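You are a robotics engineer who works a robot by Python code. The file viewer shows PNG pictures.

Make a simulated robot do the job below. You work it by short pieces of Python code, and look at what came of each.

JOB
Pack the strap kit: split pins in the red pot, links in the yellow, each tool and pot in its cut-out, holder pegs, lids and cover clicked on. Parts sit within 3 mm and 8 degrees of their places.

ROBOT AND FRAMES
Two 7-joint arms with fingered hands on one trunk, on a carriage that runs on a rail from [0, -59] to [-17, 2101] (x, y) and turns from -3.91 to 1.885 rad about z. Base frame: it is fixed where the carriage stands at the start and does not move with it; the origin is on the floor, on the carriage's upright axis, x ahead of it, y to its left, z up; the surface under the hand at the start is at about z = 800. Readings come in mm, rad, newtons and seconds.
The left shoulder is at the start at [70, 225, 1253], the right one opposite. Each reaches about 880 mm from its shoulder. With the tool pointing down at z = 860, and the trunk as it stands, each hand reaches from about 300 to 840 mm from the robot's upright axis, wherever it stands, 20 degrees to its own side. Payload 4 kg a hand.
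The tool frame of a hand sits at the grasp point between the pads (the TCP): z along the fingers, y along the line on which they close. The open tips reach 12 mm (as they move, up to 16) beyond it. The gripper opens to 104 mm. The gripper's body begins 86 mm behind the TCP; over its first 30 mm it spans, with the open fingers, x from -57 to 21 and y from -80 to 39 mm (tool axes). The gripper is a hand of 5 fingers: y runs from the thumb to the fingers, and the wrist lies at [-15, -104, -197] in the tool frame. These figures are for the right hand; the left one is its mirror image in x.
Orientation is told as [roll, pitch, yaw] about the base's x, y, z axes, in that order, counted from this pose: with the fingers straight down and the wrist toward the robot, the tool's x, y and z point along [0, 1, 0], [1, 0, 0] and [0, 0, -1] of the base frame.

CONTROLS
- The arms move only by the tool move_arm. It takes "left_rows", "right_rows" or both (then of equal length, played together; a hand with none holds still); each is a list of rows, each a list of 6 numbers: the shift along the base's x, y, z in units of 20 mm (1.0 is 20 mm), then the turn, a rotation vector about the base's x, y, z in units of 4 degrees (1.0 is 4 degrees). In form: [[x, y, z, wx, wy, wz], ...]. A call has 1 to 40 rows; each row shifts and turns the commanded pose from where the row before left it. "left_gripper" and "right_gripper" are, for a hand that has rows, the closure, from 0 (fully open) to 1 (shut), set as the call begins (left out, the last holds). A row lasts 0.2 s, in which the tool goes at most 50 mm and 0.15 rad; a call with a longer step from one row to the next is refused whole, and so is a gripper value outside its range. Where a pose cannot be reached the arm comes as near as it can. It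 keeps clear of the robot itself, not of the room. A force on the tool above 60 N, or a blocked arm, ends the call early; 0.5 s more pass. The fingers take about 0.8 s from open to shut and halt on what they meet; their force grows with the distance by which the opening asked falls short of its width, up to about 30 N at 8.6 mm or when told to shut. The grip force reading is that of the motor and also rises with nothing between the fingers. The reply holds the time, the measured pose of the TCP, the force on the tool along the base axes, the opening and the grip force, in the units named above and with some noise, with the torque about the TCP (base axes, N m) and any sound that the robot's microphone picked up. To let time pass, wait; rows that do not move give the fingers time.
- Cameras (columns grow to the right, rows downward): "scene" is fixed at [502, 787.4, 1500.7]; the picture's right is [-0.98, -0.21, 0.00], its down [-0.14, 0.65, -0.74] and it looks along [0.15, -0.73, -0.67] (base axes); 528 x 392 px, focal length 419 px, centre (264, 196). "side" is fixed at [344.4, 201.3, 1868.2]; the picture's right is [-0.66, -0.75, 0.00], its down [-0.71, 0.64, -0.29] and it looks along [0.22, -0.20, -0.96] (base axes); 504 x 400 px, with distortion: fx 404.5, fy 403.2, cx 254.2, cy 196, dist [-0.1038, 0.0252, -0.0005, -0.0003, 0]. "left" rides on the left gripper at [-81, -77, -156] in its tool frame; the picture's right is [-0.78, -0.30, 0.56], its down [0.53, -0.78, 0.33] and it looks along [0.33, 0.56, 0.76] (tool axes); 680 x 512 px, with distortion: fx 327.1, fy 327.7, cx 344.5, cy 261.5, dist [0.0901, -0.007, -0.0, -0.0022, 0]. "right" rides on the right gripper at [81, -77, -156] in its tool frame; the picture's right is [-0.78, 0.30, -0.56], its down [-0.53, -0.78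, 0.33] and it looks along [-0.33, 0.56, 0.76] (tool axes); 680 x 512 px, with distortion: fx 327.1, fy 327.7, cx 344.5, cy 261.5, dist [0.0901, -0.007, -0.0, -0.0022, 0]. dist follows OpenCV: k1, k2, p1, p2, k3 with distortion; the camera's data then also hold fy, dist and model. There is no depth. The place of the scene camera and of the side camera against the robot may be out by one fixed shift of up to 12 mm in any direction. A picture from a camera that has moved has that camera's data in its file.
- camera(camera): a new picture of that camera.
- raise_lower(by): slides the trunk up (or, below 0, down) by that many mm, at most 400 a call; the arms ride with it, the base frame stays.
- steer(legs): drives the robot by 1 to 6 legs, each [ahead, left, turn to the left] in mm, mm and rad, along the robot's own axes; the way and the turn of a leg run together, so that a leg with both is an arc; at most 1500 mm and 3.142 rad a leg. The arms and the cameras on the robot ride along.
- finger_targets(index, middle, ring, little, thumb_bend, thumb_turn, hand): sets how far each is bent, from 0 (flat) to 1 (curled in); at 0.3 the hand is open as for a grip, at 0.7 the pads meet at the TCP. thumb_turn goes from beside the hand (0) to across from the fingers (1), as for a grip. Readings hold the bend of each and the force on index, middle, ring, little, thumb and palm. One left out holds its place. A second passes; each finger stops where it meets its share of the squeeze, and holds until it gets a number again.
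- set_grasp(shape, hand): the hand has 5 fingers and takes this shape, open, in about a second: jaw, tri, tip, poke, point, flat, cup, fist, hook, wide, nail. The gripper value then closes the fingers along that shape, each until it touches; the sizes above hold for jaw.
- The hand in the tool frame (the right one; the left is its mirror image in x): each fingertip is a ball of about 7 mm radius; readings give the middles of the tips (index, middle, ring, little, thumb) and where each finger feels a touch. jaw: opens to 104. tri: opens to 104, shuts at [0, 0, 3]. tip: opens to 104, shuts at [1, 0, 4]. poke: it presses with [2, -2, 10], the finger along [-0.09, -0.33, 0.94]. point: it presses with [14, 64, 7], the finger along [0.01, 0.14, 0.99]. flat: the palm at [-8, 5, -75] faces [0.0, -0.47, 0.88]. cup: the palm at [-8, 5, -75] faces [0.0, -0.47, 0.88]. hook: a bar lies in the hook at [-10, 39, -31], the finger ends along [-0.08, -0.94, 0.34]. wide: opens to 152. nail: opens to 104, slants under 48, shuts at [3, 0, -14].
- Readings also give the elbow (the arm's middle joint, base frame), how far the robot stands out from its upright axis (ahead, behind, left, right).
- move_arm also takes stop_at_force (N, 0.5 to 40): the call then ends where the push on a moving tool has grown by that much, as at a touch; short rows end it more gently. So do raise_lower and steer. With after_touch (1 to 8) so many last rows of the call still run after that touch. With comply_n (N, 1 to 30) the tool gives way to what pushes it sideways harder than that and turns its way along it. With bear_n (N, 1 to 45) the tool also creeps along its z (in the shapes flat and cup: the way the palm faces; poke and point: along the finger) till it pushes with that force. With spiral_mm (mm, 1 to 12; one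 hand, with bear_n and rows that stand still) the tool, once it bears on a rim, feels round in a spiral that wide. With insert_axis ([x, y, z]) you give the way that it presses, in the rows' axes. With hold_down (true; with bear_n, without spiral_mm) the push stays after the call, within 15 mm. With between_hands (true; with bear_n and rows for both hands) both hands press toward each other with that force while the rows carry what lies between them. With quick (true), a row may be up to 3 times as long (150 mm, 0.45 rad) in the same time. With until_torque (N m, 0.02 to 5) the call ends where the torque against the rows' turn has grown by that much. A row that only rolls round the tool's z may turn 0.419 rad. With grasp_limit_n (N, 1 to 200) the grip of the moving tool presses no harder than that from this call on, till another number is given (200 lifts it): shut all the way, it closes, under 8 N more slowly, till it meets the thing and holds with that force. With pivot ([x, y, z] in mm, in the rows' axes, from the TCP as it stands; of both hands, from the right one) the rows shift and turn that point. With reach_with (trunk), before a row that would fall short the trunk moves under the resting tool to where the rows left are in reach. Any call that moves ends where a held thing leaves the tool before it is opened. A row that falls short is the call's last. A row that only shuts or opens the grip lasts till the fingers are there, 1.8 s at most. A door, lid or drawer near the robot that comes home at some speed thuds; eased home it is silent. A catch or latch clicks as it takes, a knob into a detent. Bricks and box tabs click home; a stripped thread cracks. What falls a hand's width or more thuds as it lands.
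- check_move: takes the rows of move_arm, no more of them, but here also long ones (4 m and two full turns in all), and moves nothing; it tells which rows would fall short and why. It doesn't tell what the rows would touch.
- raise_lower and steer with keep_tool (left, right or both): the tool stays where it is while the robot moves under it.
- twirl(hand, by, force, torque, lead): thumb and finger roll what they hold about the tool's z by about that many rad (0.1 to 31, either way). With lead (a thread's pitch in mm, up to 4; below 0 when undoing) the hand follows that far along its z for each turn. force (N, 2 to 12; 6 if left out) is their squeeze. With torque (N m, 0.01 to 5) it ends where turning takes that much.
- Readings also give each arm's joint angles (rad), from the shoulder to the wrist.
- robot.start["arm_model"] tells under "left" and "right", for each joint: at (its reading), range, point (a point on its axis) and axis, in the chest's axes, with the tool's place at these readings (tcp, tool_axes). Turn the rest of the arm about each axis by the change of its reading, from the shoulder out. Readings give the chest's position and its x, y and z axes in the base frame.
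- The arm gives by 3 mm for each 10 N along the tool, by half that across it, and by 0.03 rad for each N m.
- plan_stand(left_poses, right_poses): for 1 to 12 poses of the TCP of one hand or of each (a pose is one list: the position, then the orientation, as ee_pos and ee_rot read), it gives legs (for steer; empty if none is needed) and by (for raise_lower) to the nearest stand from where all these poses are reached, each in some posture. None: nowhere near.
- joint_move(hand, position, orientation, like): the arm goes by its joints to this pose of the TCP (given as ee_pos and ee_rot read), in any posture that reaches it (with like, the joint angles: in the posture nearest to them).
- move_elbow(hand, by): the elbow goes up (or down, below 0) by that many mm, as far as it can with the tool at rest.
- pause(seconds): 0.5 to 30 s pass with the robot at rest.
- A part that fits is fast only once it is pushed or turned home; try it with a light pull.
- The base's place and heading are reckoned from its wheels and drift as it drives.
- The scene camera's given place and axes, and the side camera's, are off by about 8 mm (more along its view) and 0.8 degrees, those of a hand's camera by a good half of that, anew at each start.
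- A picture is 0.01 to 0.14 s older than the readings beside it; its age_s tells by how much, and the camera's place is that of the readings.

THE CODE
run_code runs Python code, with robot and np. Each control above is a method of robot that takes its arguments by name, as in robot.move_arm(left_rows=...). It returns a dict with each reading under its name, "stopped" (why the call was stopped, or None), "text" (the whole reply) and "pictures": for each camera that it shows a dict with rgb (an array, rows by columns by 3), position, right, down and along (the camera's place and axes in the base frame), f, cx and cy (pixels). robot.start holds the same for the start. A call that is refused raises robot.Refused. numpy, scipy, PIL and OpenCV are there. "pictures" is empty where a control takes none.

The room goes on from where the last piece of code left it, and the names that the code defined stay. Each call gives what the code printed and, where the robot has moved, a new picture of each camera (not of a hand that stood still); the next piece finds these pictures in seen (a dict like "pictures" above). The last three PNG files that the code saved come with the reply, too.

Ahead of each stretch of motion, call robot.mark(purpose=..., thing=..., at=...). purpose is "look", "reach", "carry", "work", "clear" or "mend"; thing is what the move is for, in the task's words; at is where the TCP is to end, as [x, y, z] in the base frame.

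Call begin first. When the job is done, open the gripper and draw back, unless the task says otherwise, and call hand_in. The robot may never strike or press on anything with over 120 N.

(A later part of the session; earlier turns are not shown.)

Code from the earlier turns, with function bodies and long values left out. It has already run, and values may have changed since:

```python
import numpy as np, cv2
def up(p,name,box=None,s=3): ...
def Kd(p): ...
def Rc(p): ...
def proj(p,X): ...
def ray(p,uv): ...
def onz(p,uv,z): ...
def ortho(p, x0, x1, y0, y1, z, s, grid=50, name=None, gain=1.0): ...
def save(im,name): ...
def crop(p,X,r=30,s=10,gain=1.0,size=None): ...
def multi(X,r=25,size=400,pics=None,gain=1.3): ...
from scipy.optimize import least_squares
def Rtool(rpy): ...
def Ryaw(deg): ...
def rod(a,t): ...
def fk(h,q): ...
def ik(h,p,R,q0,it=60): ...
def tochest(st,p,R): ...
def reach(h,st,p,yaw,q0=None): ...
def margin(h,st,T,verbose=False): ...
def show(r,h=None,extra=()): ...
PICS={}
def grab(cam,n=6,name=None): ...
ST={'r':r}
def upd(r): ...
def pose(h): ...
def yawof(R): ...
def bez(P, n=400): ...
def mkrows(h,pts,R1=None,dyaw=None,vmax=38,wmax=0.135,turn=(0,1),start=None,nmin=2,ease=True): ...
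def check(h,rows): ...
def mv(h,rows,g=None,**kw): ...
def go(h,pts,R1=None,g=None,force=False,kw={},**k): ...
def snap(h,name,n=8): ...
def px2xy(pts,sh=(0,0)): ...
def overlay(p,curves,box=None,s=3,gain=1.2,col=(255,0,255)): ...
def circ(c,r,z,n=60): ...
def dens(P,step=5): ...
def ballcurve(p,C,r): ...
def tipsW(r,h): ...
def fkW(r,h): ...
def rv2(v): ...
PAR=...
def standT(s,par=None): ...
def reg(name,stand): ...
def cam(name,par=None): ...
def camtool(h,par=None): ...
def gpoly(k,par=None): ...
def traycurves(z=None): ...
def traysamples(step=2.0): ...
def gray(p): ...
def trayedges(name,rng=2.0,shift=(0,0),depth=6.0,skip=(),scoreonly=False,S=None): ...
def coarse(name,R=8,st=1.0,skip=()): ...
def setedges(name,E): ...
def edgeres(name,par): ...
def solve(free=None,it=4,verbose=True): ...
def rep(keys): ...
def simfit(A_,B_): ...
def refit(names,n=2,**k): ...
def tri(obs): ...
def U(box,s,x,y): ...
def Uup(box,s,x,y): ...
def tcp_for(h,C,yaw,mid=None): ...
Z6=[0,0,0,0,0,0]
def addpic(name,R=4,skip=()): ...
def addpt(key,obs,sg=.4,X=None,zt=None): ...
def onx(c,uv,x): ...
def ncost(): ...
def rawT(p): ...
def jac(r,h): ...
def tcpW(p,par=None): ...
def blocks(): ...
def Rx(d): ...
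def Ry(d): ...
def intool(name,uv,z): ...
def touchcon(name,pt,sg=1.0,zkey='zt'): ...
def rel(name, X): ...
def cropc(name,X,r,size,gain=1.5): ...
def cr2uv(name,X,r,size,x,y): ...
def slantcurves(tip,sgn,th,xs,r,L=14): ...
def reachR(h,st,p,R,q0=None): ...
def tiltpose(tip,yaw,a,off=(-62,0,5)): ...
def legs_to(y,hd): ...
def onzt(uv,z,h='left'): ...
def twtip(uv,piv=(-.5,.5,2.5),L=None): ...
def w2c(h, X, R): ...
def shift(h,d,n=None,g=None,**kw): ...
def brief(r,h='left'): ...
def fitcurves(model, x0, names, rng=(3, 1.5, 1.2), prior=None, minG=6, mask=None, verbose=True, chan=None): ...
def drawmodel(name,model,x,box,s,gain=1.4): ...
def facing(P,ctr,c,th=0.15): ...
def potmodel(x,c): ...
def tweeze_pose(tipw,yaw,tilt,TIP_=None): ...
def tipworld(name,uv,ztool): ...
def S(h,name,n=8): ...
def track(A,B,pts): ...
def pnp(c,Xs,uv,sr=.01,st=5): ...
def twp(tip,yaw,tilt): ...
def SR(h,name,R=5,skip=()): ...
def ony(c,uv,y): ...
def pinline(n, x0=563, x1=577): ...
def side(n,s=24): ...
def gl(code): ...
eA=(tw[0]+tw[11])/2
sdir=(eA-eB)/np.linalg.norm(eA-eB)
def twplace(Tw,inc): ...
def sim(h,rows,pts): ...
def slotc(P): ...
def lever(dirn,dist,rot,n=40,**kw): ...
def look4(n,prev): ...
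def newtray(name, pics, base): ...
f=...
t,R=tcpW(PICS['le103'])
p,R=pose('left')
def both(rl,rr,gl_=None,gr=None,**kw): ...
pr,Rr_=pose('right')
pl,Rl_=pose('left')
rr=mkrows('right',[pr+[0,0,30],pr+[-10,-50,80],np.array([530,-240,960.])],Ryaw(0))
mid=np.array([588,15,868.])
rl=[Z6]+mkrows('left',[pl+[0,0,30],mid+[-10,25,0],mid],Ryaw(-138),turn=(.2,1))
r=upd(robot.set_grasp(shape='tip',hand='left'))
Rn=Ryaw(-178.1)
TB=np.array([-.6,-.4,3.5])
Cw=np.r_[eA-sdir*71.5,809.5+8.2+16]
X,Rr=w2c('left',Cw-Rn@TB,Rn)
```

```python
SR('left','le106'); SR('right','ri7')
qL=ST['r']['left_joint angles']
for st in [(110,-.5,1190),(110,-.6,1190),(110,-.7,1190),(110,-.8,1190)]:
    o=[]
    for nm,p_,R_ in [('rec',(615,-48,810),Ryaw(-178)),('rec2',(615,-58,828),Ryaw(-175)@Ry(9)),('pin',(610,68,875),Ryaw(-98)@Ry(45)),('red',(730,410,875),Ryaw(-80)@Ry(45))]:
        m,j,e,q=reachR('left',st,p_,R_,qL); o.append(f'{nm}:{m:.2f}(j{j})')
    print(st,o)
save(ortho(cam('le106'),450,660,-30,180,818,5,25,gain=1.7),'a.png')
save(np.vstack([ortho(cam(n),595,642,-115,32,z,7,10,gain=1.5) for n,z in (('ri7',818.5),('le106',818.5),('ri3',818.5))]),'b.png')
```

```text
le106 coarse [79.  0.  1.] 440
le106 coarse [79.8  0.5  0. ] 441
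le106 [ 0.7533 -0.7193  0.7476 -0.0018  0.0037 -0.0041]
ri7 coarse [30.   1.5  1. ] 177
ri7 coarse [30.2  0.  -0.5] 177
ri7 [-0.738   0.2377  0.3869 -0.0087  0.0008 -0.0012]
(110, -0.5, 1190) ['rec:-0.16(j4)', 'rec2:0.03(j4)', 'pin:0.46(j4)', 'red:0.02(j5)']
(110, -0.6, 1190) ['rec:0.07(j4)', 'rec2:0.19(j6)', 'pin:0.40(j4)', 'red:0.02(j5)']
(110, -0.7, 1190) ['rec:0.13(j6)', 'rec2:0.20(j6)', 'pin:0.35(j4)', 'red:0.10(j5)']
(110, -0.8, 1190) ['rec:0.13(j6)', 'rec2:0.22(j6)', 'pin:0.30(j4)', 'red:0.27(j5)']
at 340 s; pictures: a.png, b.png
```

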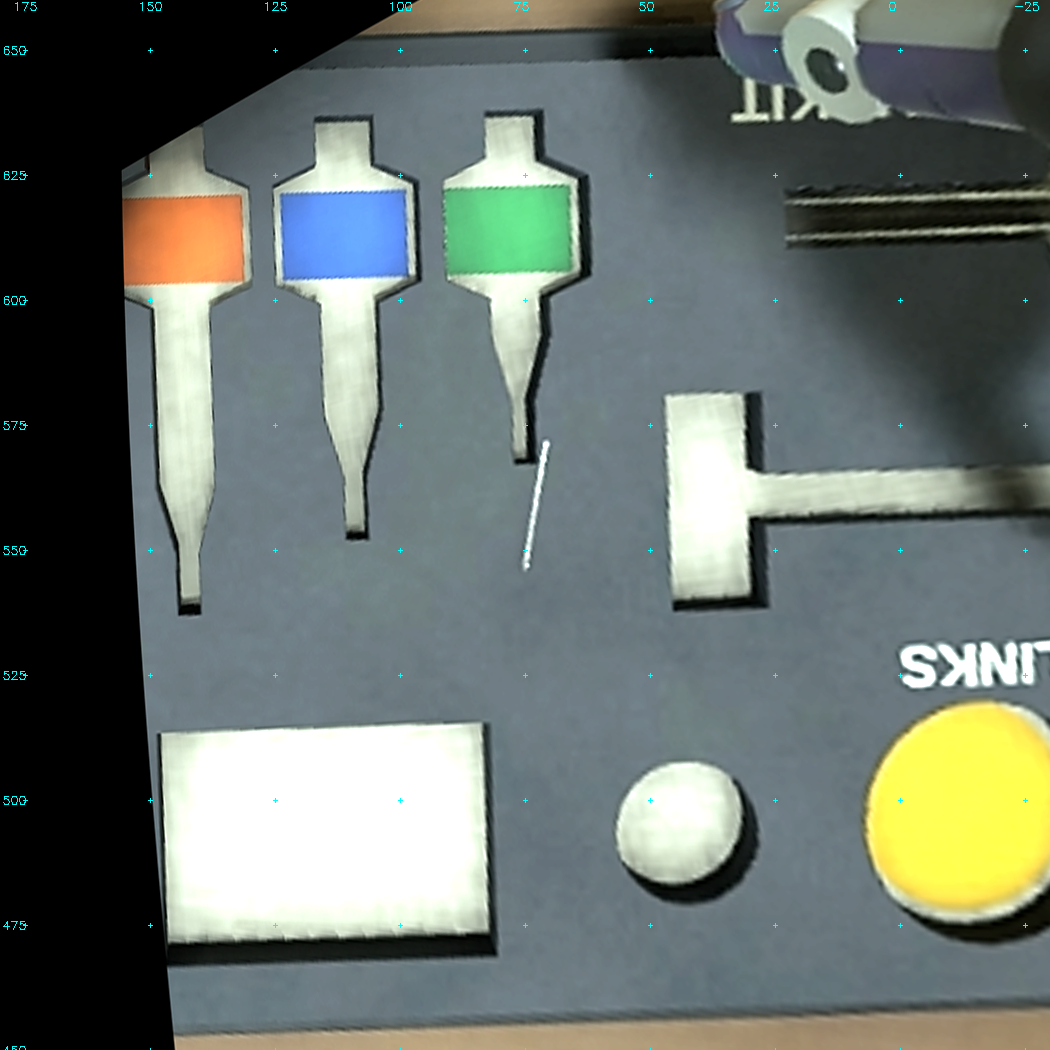

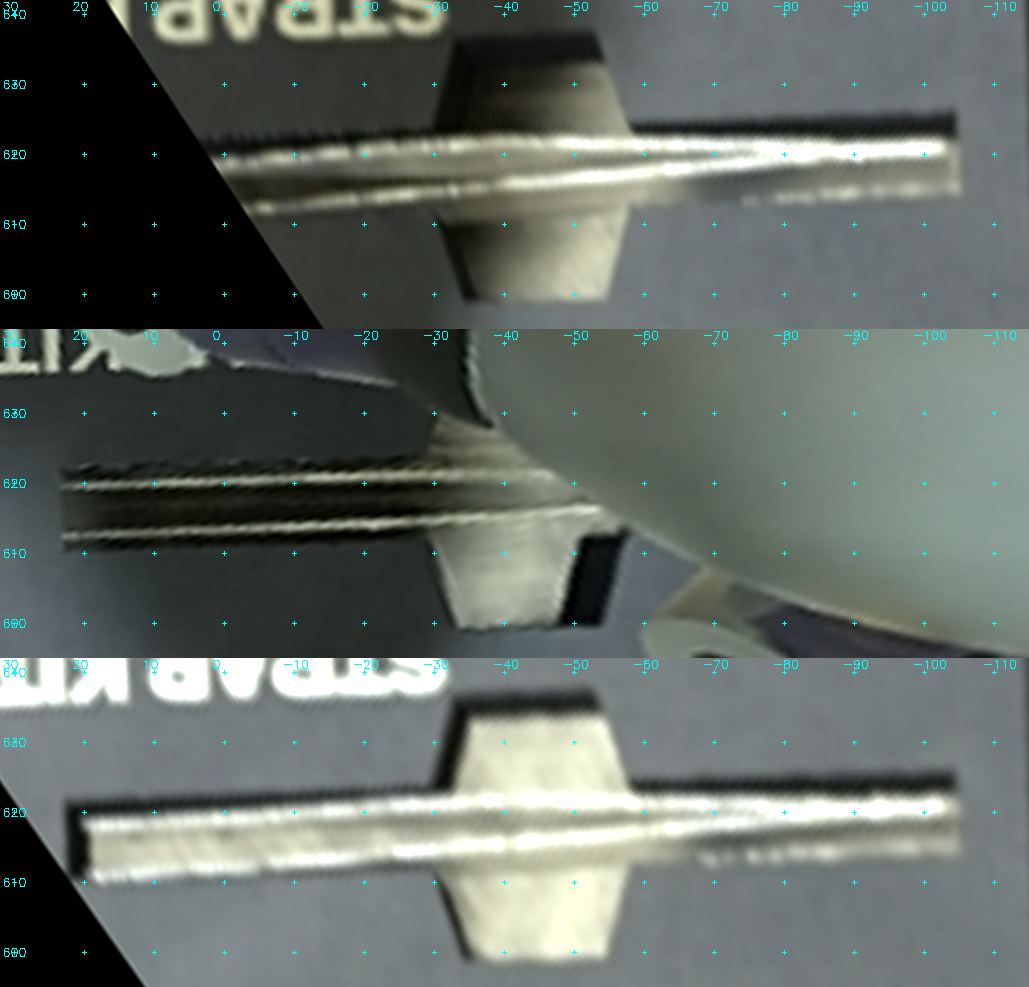

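```python
robot.mark(purpose='reach',thing='tweezers',at=[float(x) for x in X])
r=upd(robot.steer(legs=legs_to(ST['r']['chest position'][1],-.72),keep_tool='both')); print(r['robot x, y, heading'],r['stopped'],r['right_elbow'])
Cw=np.array([619,-49.5,809.5+8.2+15])
X,Rr=w2c('left',Cw-Rn@TB,Rn)
r=go('left',[X+[-5,15,25],X],Rr,g=.905,turn=(0,.9),kw=dict(grasp_limit_n=3)); brief(r)
SR('left','le107')
t,R=tcpW(PICS['le107']); f=np.array(ST['r']['left_fingertips']); print((t+R@f[0]).round(1),(t+R@f[4]).round(1),yawof(R))
save(overlay(cam('le107'),traycurves(),(280,200,520,400),4.5,1.6),'a.png')
```

```text
[0.1, 110.4, -0.715] None [136.6, -286.2, 1020.8]
345.2 stop None | pos [611.0, -44.6, 834.2] w 14.5 g 3.6 ff [0.0, 0.0, 0.1] dist 24.0 tips [-1.7, 10.9, 2.7] [-0.5, -13.1, 2.3] F [-0.1, 0.5, -0.2] touch None {}
le107 coarse [86.2 -2.  -1. ] 513
le107 coarse [88.8  0.   0. ] 514
le107 [ 1.5482e+00  9.7560e-01 -1.0810e-01 -1.3000e-03  4.0000e-03 -5.1000e-03]
[608.4 -47.9 834.9] [632.4 -48.5 835.1] -178.55670723179048
at 345 s; pictures: scene, left, side, a.png
```

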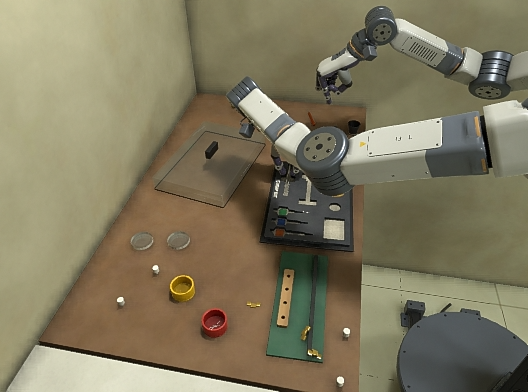

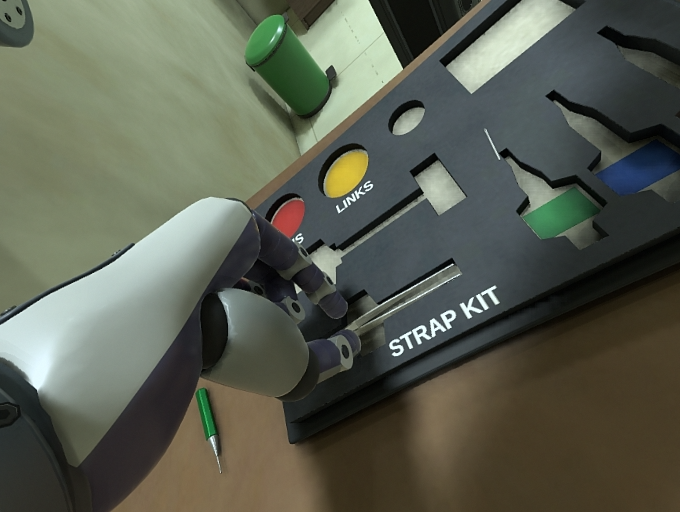

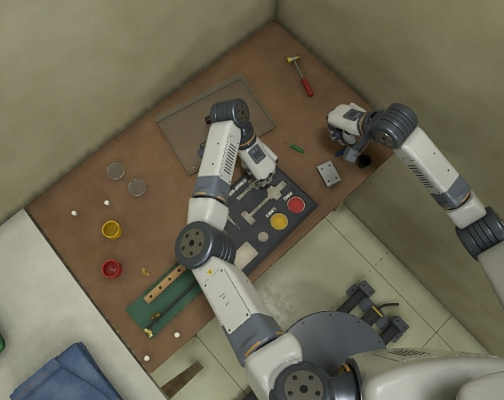

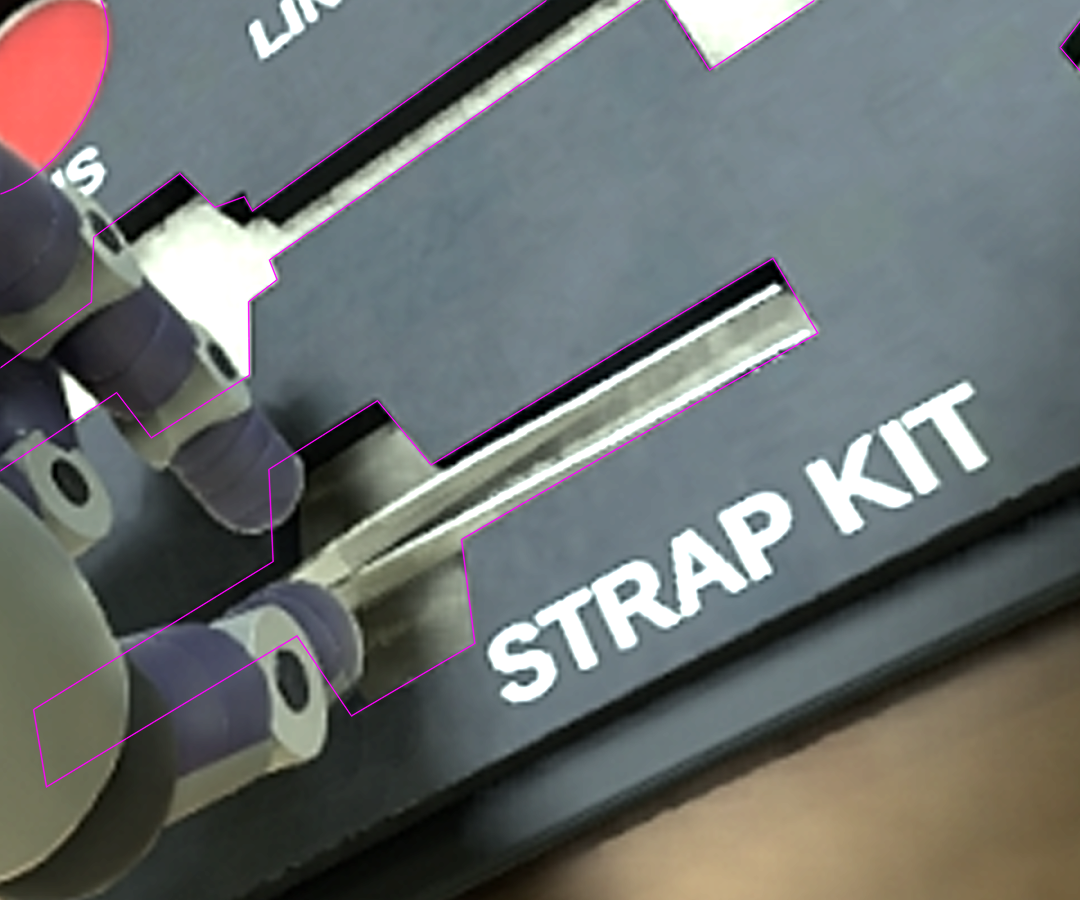

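```python
p,R=pose('left'); Rz=standT('T2')[0]
d=np.array([-1.7,-.2,0])@Rz
robot.mark(purpose='reach',thing='tweezers',at=[float(x) for x in p+d+[0,0,-17]])
r=mv('left',[[d[0]/20,d[1]/20,-5/20,0,0,0],[0,0,-5/20,0,0,0],[0,0,-3/20,0,0,0],[0,0,-2.5/20,0,0,0],[0,0,-1.5/20,0,0,0],Z6,Z6]); brief(r)
SR('left','le108')
t,R=tcpW(PICS['le108']); f=np.array(ST['r']['left_fingertips']); print((t+R@f[0]).round(1),(t+R@f[4]).round(1),[ (t+R@np.array(q)).round(1) for q in ST['r'].get('left_touch') or [] if q is not None])
save(overlay(cam('le108'),traycurves(),(290,260,410,380),8,1.8),'a.png')
```

```text
347.2 stop None | pos [612.1, -44.7, 820.3] w 7.8 g 0.0 ff [2.7, 0.1, 8.7] dist 21.9 tips [-0.5, 11.1, 4.5] [-0.7, -10.8, 3.4] F [0.63, 2.52, 8.8] touch [[-2.1, 14.5, 8.0], None, None, None, [-3.1, -15.3, 11.2]] {}
le108 coarse [80.1 -1.  -0.5] 482
le108 coarse [84.  0.  0.] 482
le108 [ 0.5667  0.1057 -0.0146 -0.0021  0.0032 -0.005 ]
[607. -49. 819.] [628.9 -48.2 820. ] [array([603.6, -47.5, 815.5]), array([633.3, -45.6, 812.2])]
at 347 s; pictures: scene, left, side, a.png
```

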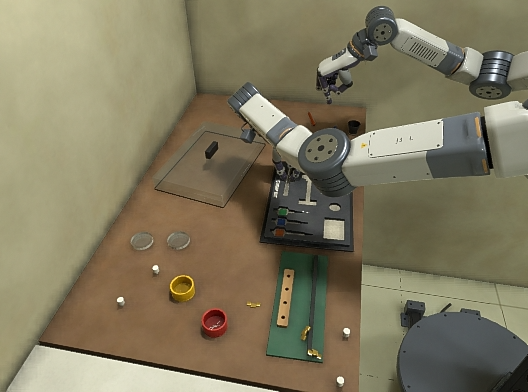

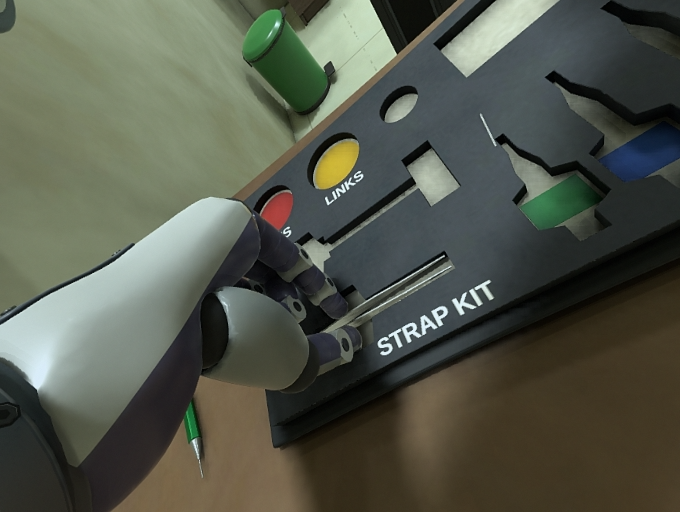

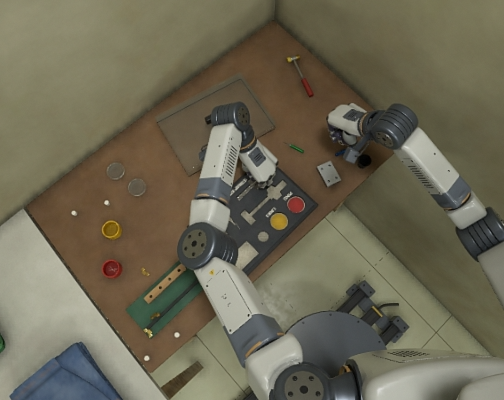

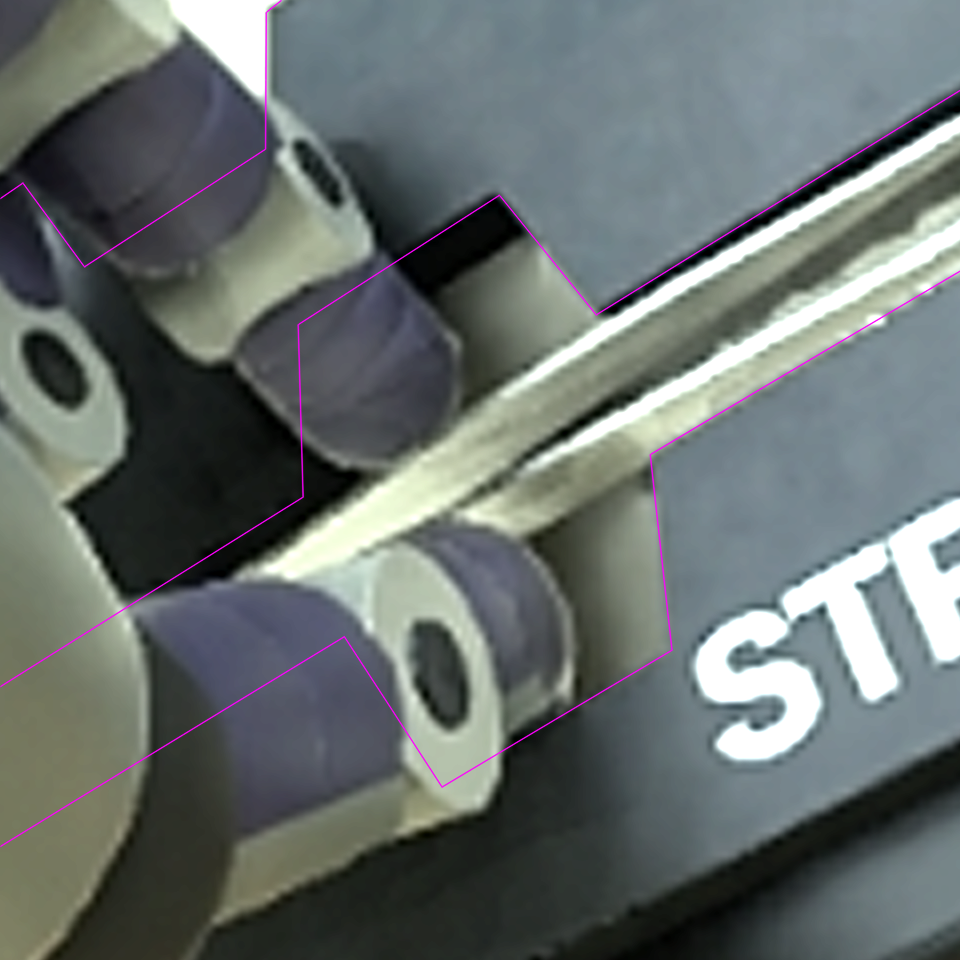

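```python
r=mv('left',[[.7/20,0,2.3/20,0,0,0],Z6,Z6]); brief(r)
r=mv('left',[Z6]*5,.975,grasp_limit_n=3); brief(r)
S('left','le109',4); PAR['n_le109']=PAR['n_le108'].copy()
save(overlay(cam('le109'),[],(290,220,490,380),5,1.8),'a.png')
```

```text
348.3 stop None | pos [612.4, -44.3, 820.1] w 10.9 g 2.7 ff [2.2, 0.0, 5.5] dist 21.9 tips [-0.5, 11.1, 4.5] [-0.7, -10.8, 3.4] F [-0.36, 3.17, 5.1] touch [[-0.9, 18.2, 4.2], None, None, None, [2.8, -16.5, 5.8]] {}
349.5 stop None | pos [612.4, -44.7, 819.8] w 8.6 g 2.4 ff [1.4, 0.0, 4.1] dist 17.6 tips [-1.5, 7.6, 2.8] [-1.3, -10.0, 2.5] F [0.65, 1.27, 3.65] touch [[-3.3, 6.2, 7.5], None, None, None, [-3.4, -10.6, 8.6]] {}
at 350 s; pictures: scene, side, a.png
```

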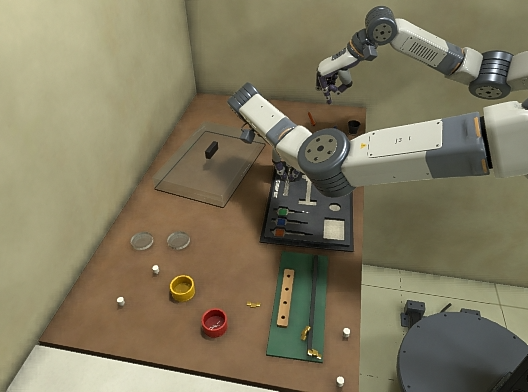

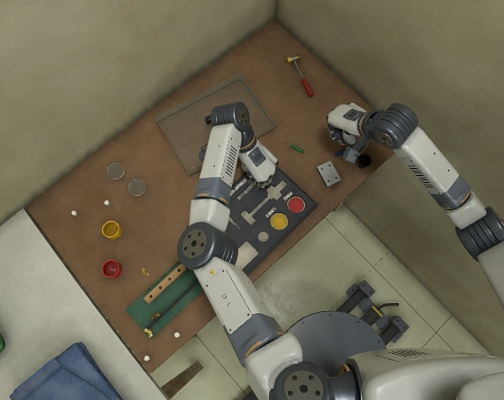

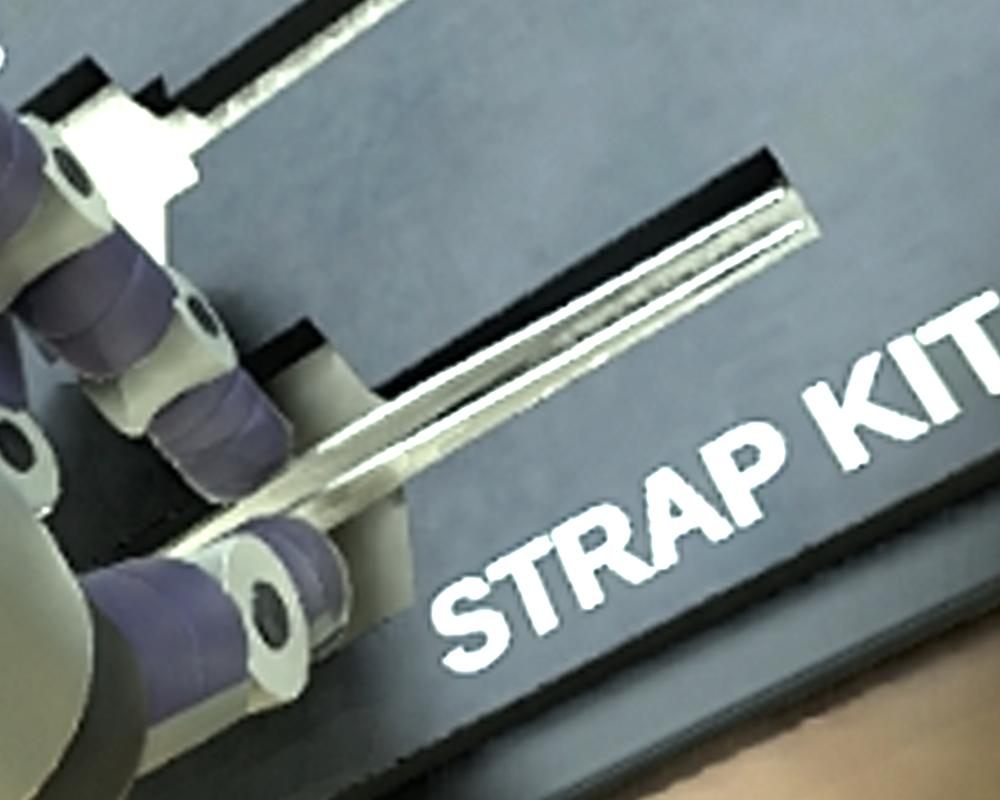

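```python
r=mv('left',[[0,0,1.3/20,0,0,0]]+[Z6]*4,1.0,grasp_limit_n=3); brief(r)
S('left','le110',4); PAR['n_le110']=PAR['n_le108'].copy()
save(overlay(cam('le110'),[],(290,220,490,380),5,1.8),'a.png')
```

```text
350.6 stop None | pos [612.3, -44.7, 820.0] w 6.8 g 3.1 ff [1.3, 0.0, 1.4] dist 17.5 tips [-1.5, 7.6, 2.8] [-0.9, -9.9, 2.1] F [0.08, 0.24, 0.29] touch [[-1.0, 2.7, 3.1], None, None, None, [-1.1, -3.8, 3.9]] {}
at 351 s; pictures: scene, side, a.png
```

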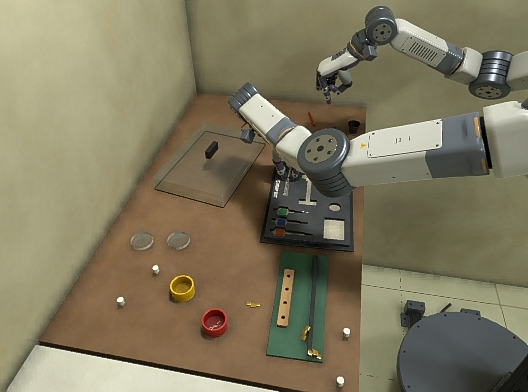

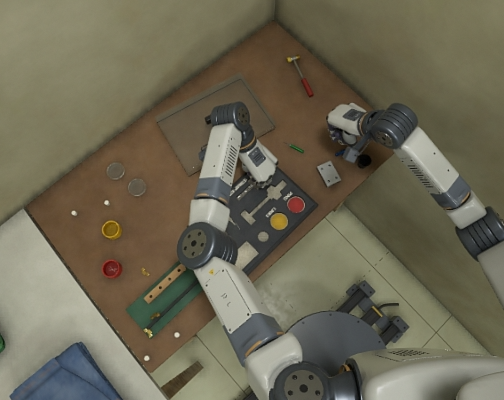

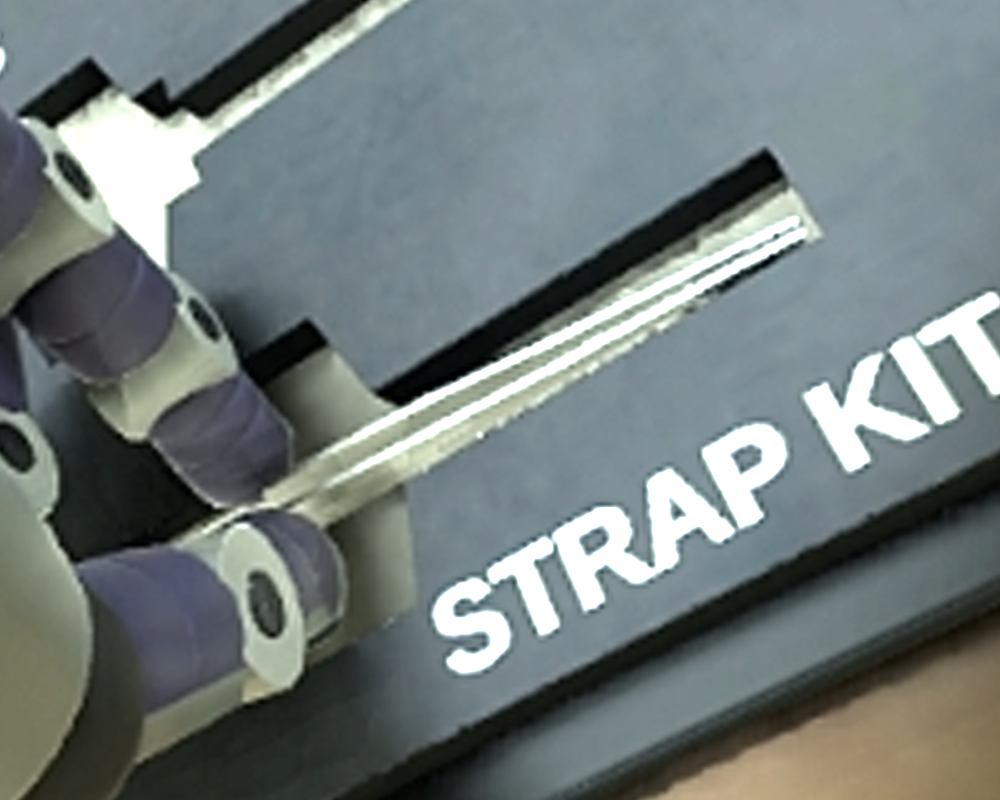

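```python
print(intool('le110',[450,265.6],815.))
TIP=intool('le110',[450,265.6],815.)[0][0]; Gt=np.array([-1,-.6,3.3])
def twaim(Tw,hdg,inc):
    # hdg: heading of the direction grip->points
    want=np.array([np.cos(np.radians(hdg))*np.cos(np.radians(inc)),np.sin(np.radians(hdg))*np.cos(np.radians(inc)),-np.sin(np.radians(inc))]); v=(TIP-Gt)/np.linalg.norm(TIP-Gt)
    s=least_squares(lambda x:Ryaw(x[0])@Ry(x[1])@v-want,[hdg-270,inc]); Rw=Ryaw(s.x[0])@Ry(s.x[1])
    return np.array(Tw)-Rw@TIP,Rw,s.x
P4=np.array([[571.8,70.8,818.6],[546.2,75,818.6]])
Xw,Rw,ang=twaim(P4.mean(0)+[2,-.3,9],170.7,47); print(Xw,ang)
X,Rr=w2c('left',Xw,Rw); p,R=pose('left')
rows=[[0,0,2/20,0,0,0],[0,0,5/20,0,0,0],[0,0,9/20,0,0,0]]
rows+=mkrows('left',[p+[0,0,45],(p+X)/2+[0,0,45],X+[0,0,18],X],Rr,dyaw=ang[0]+178.5,vmax=26,wmax=.11,turn=(.1,.92),start=(p+[0,0,16],R)); tx=check('left',rows); print(len(rows),tx[:100])
print(sim('left',rows,[TIP,[54,2,4]])[:,:,2].round().T)
assert tx.startswith('every')
robot.mark(purpose='reach',thing='split pin',at=[float(x) for x in X])
r=mv('left',rows); brief(r)
SR('left','le111')
save(overlay(cam('le111'),[P4],(400,210,520,320),8,1.6),'a.png')
```

```text
(array([[-70.3,  -2.3,   8.1]]), array([[619.1,  20.3, 815. ]]))
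[606.18121621  64.53835645 881.51342694] [-97.24420932  43.05618854]
21 every row is in reach
left fingertips at the last pose, as now bent (base frame): [[596.0, 61.0, 877
[[814. 819. 828. 839. 847. 851. 853. 854. 855. 856. 856. 856. 855. 854.
  853. 851. 848. 845. 841. 834. 825.]
 [818. 823. 832. 843. 855. 864. 873. 880. 887. 893. 899. 905. 910. 914.
  918. 921. 923. 925. 926. 921. 912.]]
355.9 stop None | pos [596.0, 68.7, 878.3] w 2.5 g 2.9 ff [1.9, 0.0, 1.9] dist 16.7 tips [-0.3, 7.7, 3.9] [-1.7, -8.9, 3.2] F [0.2, -0.4, 0.9] touch [[-1.2, 1.1, 4.2], None, None, None, [-2.0, -2.3, 4.1]] {}
le111 coarse [95.7  1.  -0.5] 638
le111 coarse [95.2  0.   0. ] 640
le111 [-6.988e-01  2.796e-01 -6.450e-02 -3.000e-04  2.600e-03 -4.200e-03]
at 356 s; pictures: scene, left, side, a.png
```

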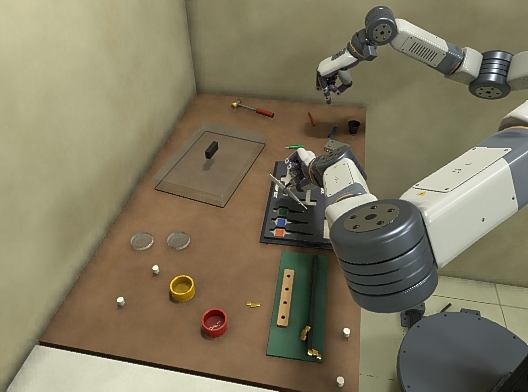

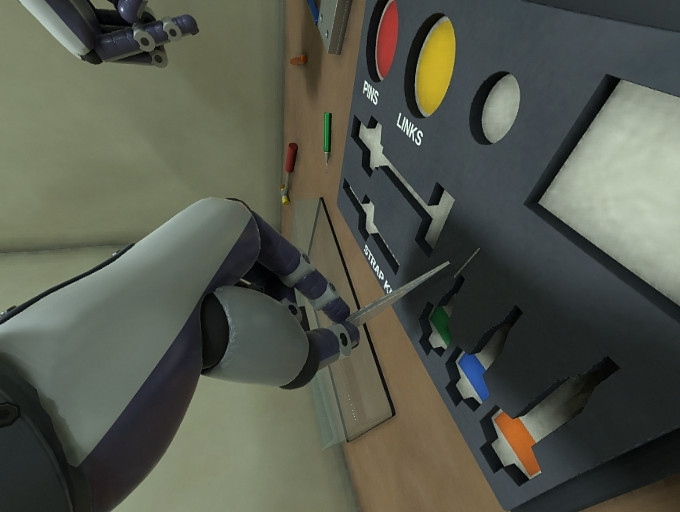

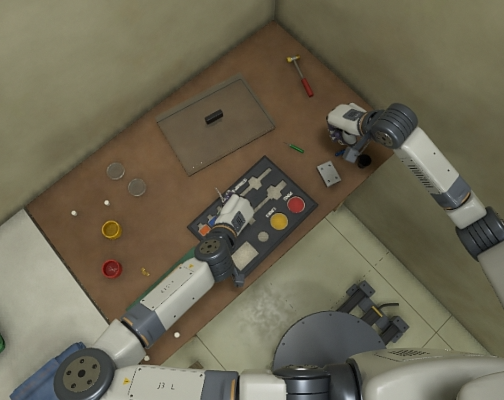

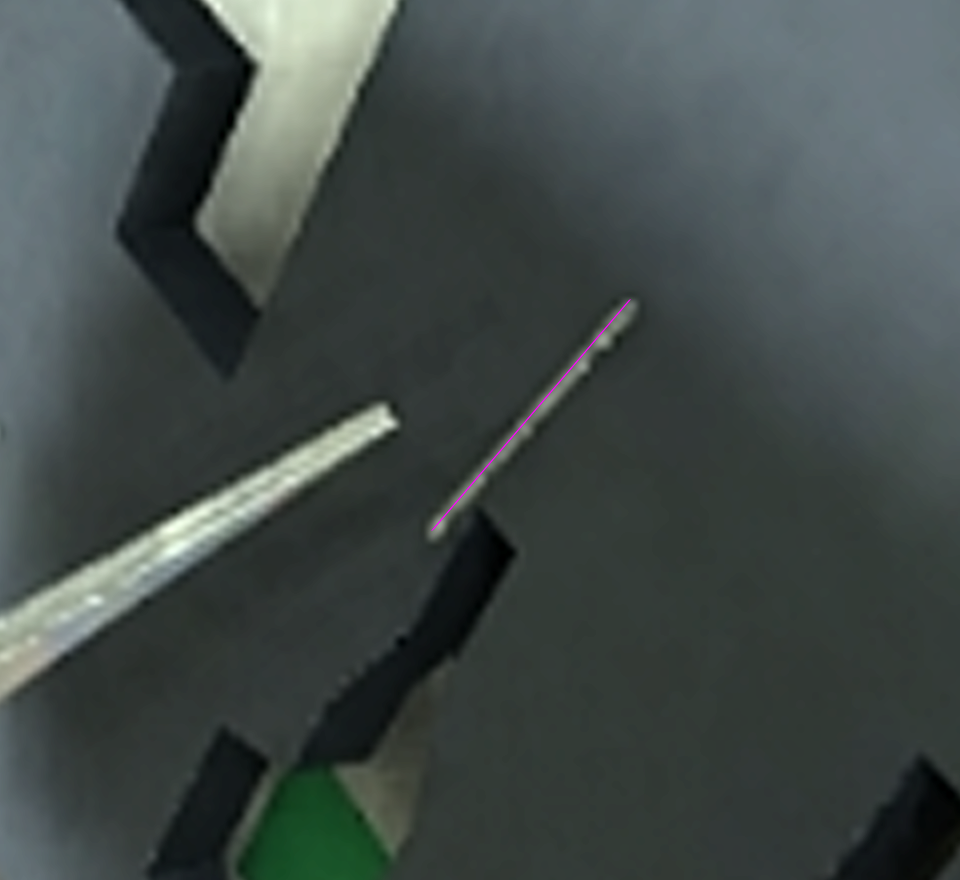

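```python
p,R=pose('left')
robot.mark(purpose='reach',thing='split pin',at=[float(x) for x in p+[0,0,-3]])
r=mv('left',[[0,0,-1/20,0,0,0]]*3+[Z6],1.0,grasp_limit_n=1.0); brief(r)
SR('left','le112')
save(overlay(cam('le112'),[P4],(425,235,495,295),14,1.6),'a.png')
```

```text
357.5 stop stopped in row 4 (left hand): the held thing left the tool; the commanded pose is now the measured one | pos [596.9, 68.9, 876.9] w 0.0 g 0.8 ff [0.0, 0.0, 0.0] dist 12.3 tips [-0.8, 6.0, 3.5] [-0.9, -6.3, 3.0] F [0.0, -0.3, 0.0] touch None {'heard': 'thud'}
le112 coarse [93.7  1.5  0. ] 632
le112 coarse [93.6  0.   0. ] 632
le112 [-1.1063e+00 -2.6180e-01  8.2600e-02 -4.0000e-04  3.4000e-03 -4.4000e-03]
at 358 s; pictures: scene, side, a.png
```

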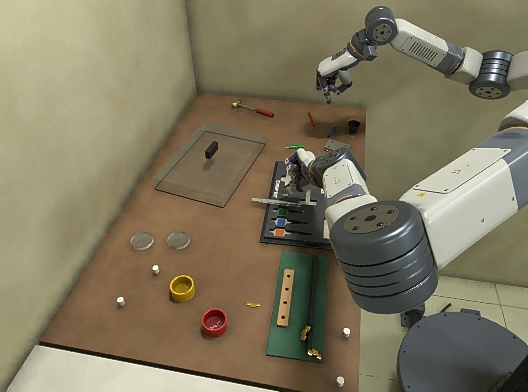

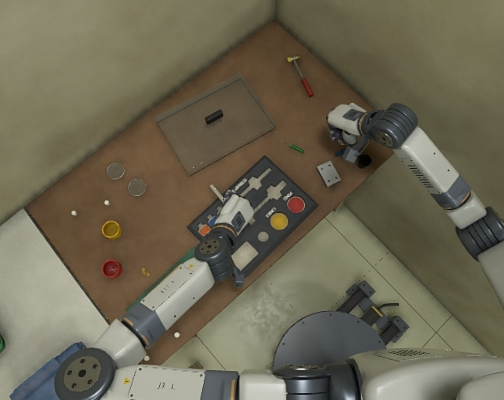

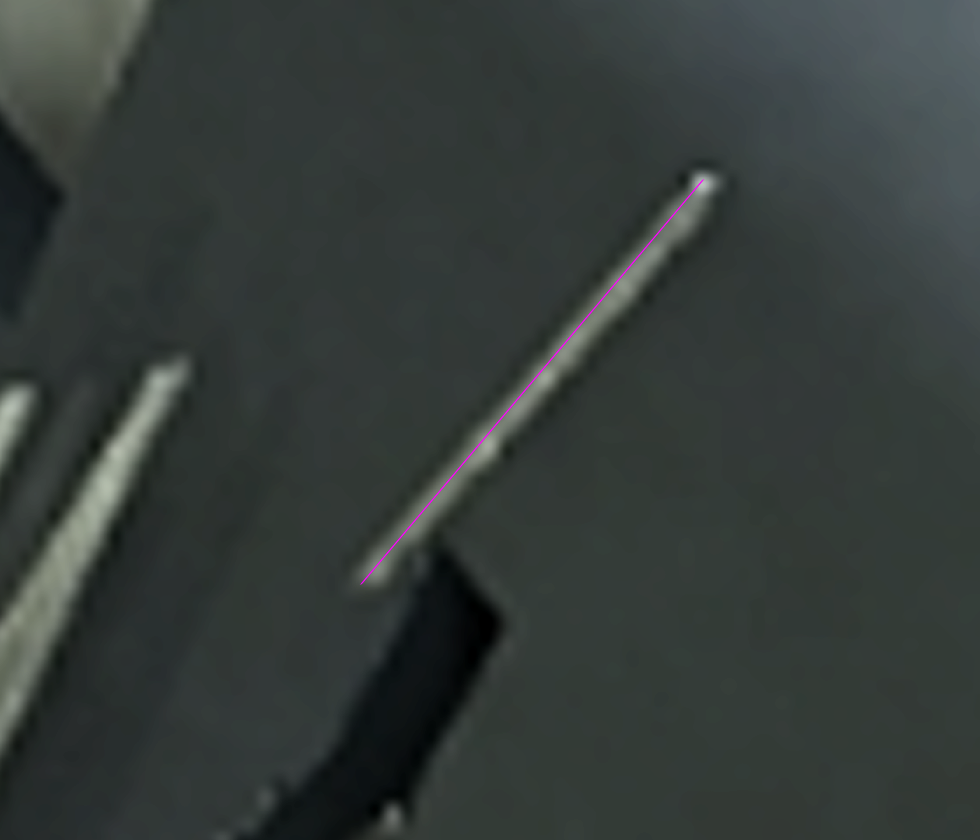

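```python
save(overlay(cam('le112'),traycurves(),(280,150,560,480),3.3,1.7),'a.png')
save(np.hstack([ortho(cam('le112'),550,720,30,110,z,5.5,10,gain=1.9) for z in (822.6,827.3)]),'b.png')
grab('scene',8,'sc7'); reg('sc7','s2'); grab('side',8,'si7'); reg('si7','s2')
save(np.hstack([cropc('sc7',np.array([625,62,822.]),50,600,1.5),cropc('si7',np.array([625,62,822.]),50,600,1.5)]),'c.png')
```

```text
at 358 s; pictures: a.png, b.png, c.png
```

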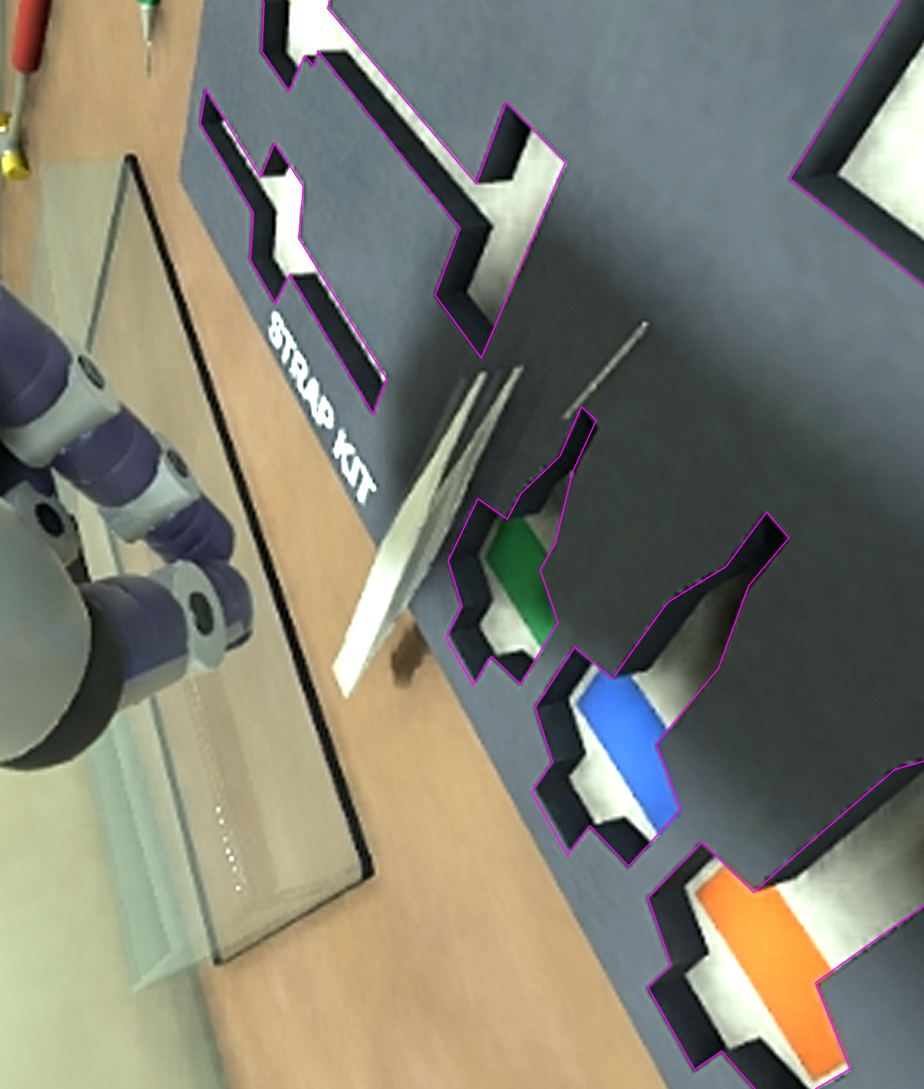

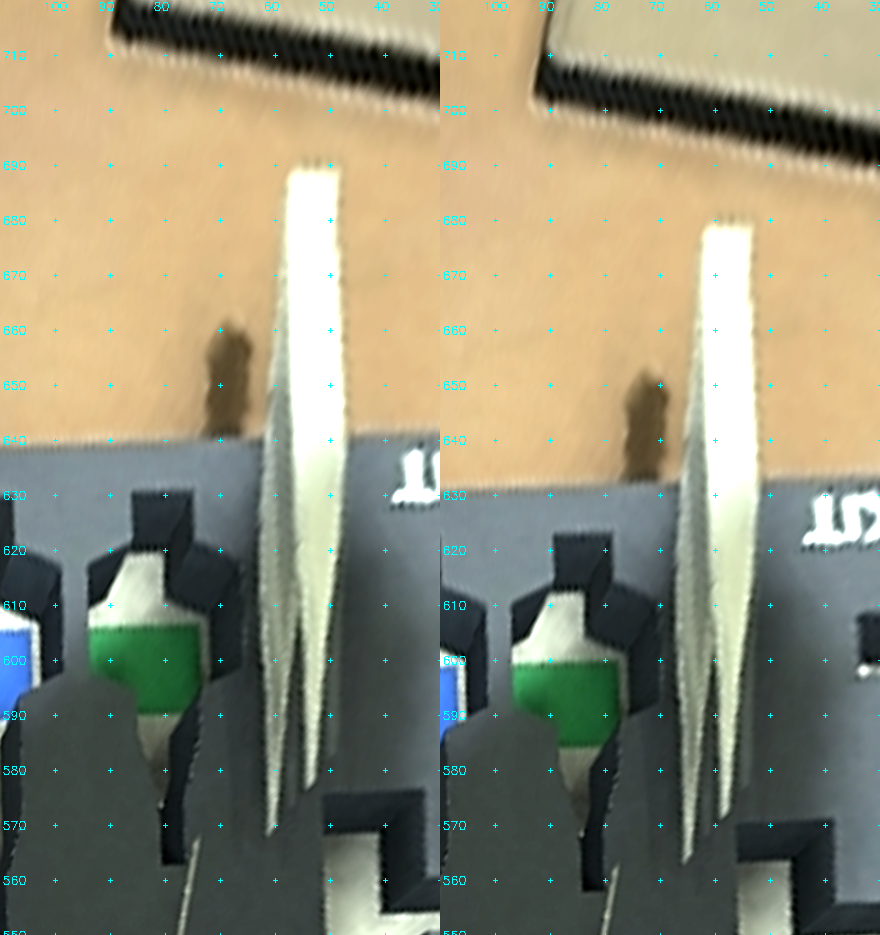

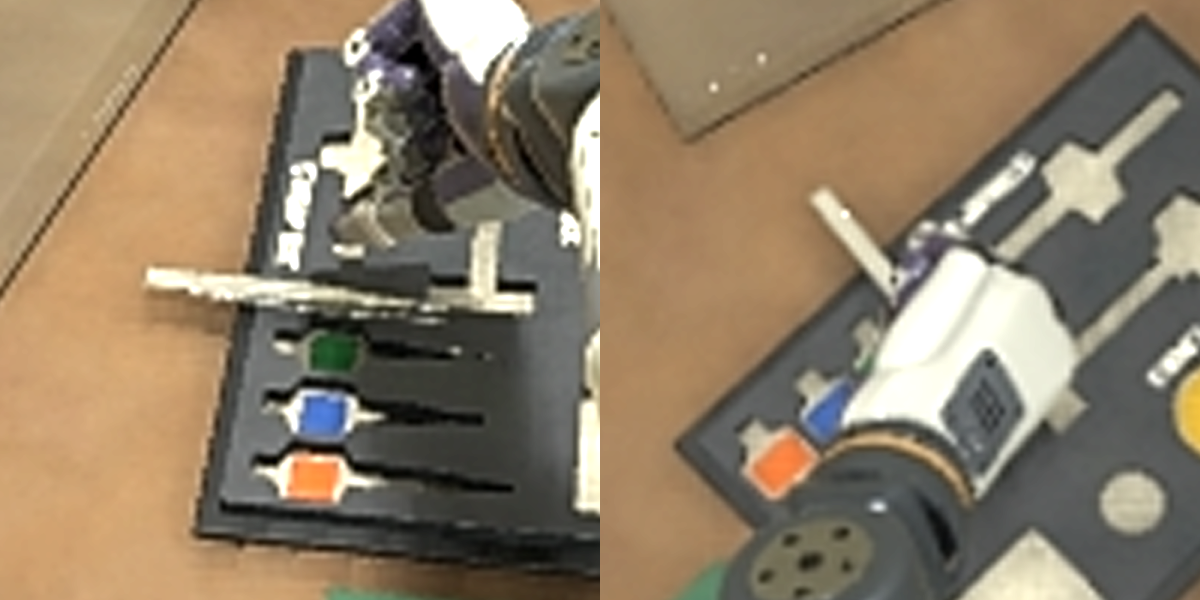

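```python
from PIL import Image
ims={}
for c_ in ['scene','side','left']:
    r_=robot.camera(camera=c_); ims[c_]=r_['pictures'][c_]['rgb']
    Image.fromarray(ims[c_]).resize((ims[c_].shape[1]*2,ims[c_].shape[0]*2),Image.BICUBIC).save(f'now_{c_}.png')
print({k:v for k,v in r_.items() if k not in('pictures','text')})
```

```text
{'stopped': None, 'taken': ''}
at 358 s; pictures: now_scene.png, now_side.png, now_left.png
```

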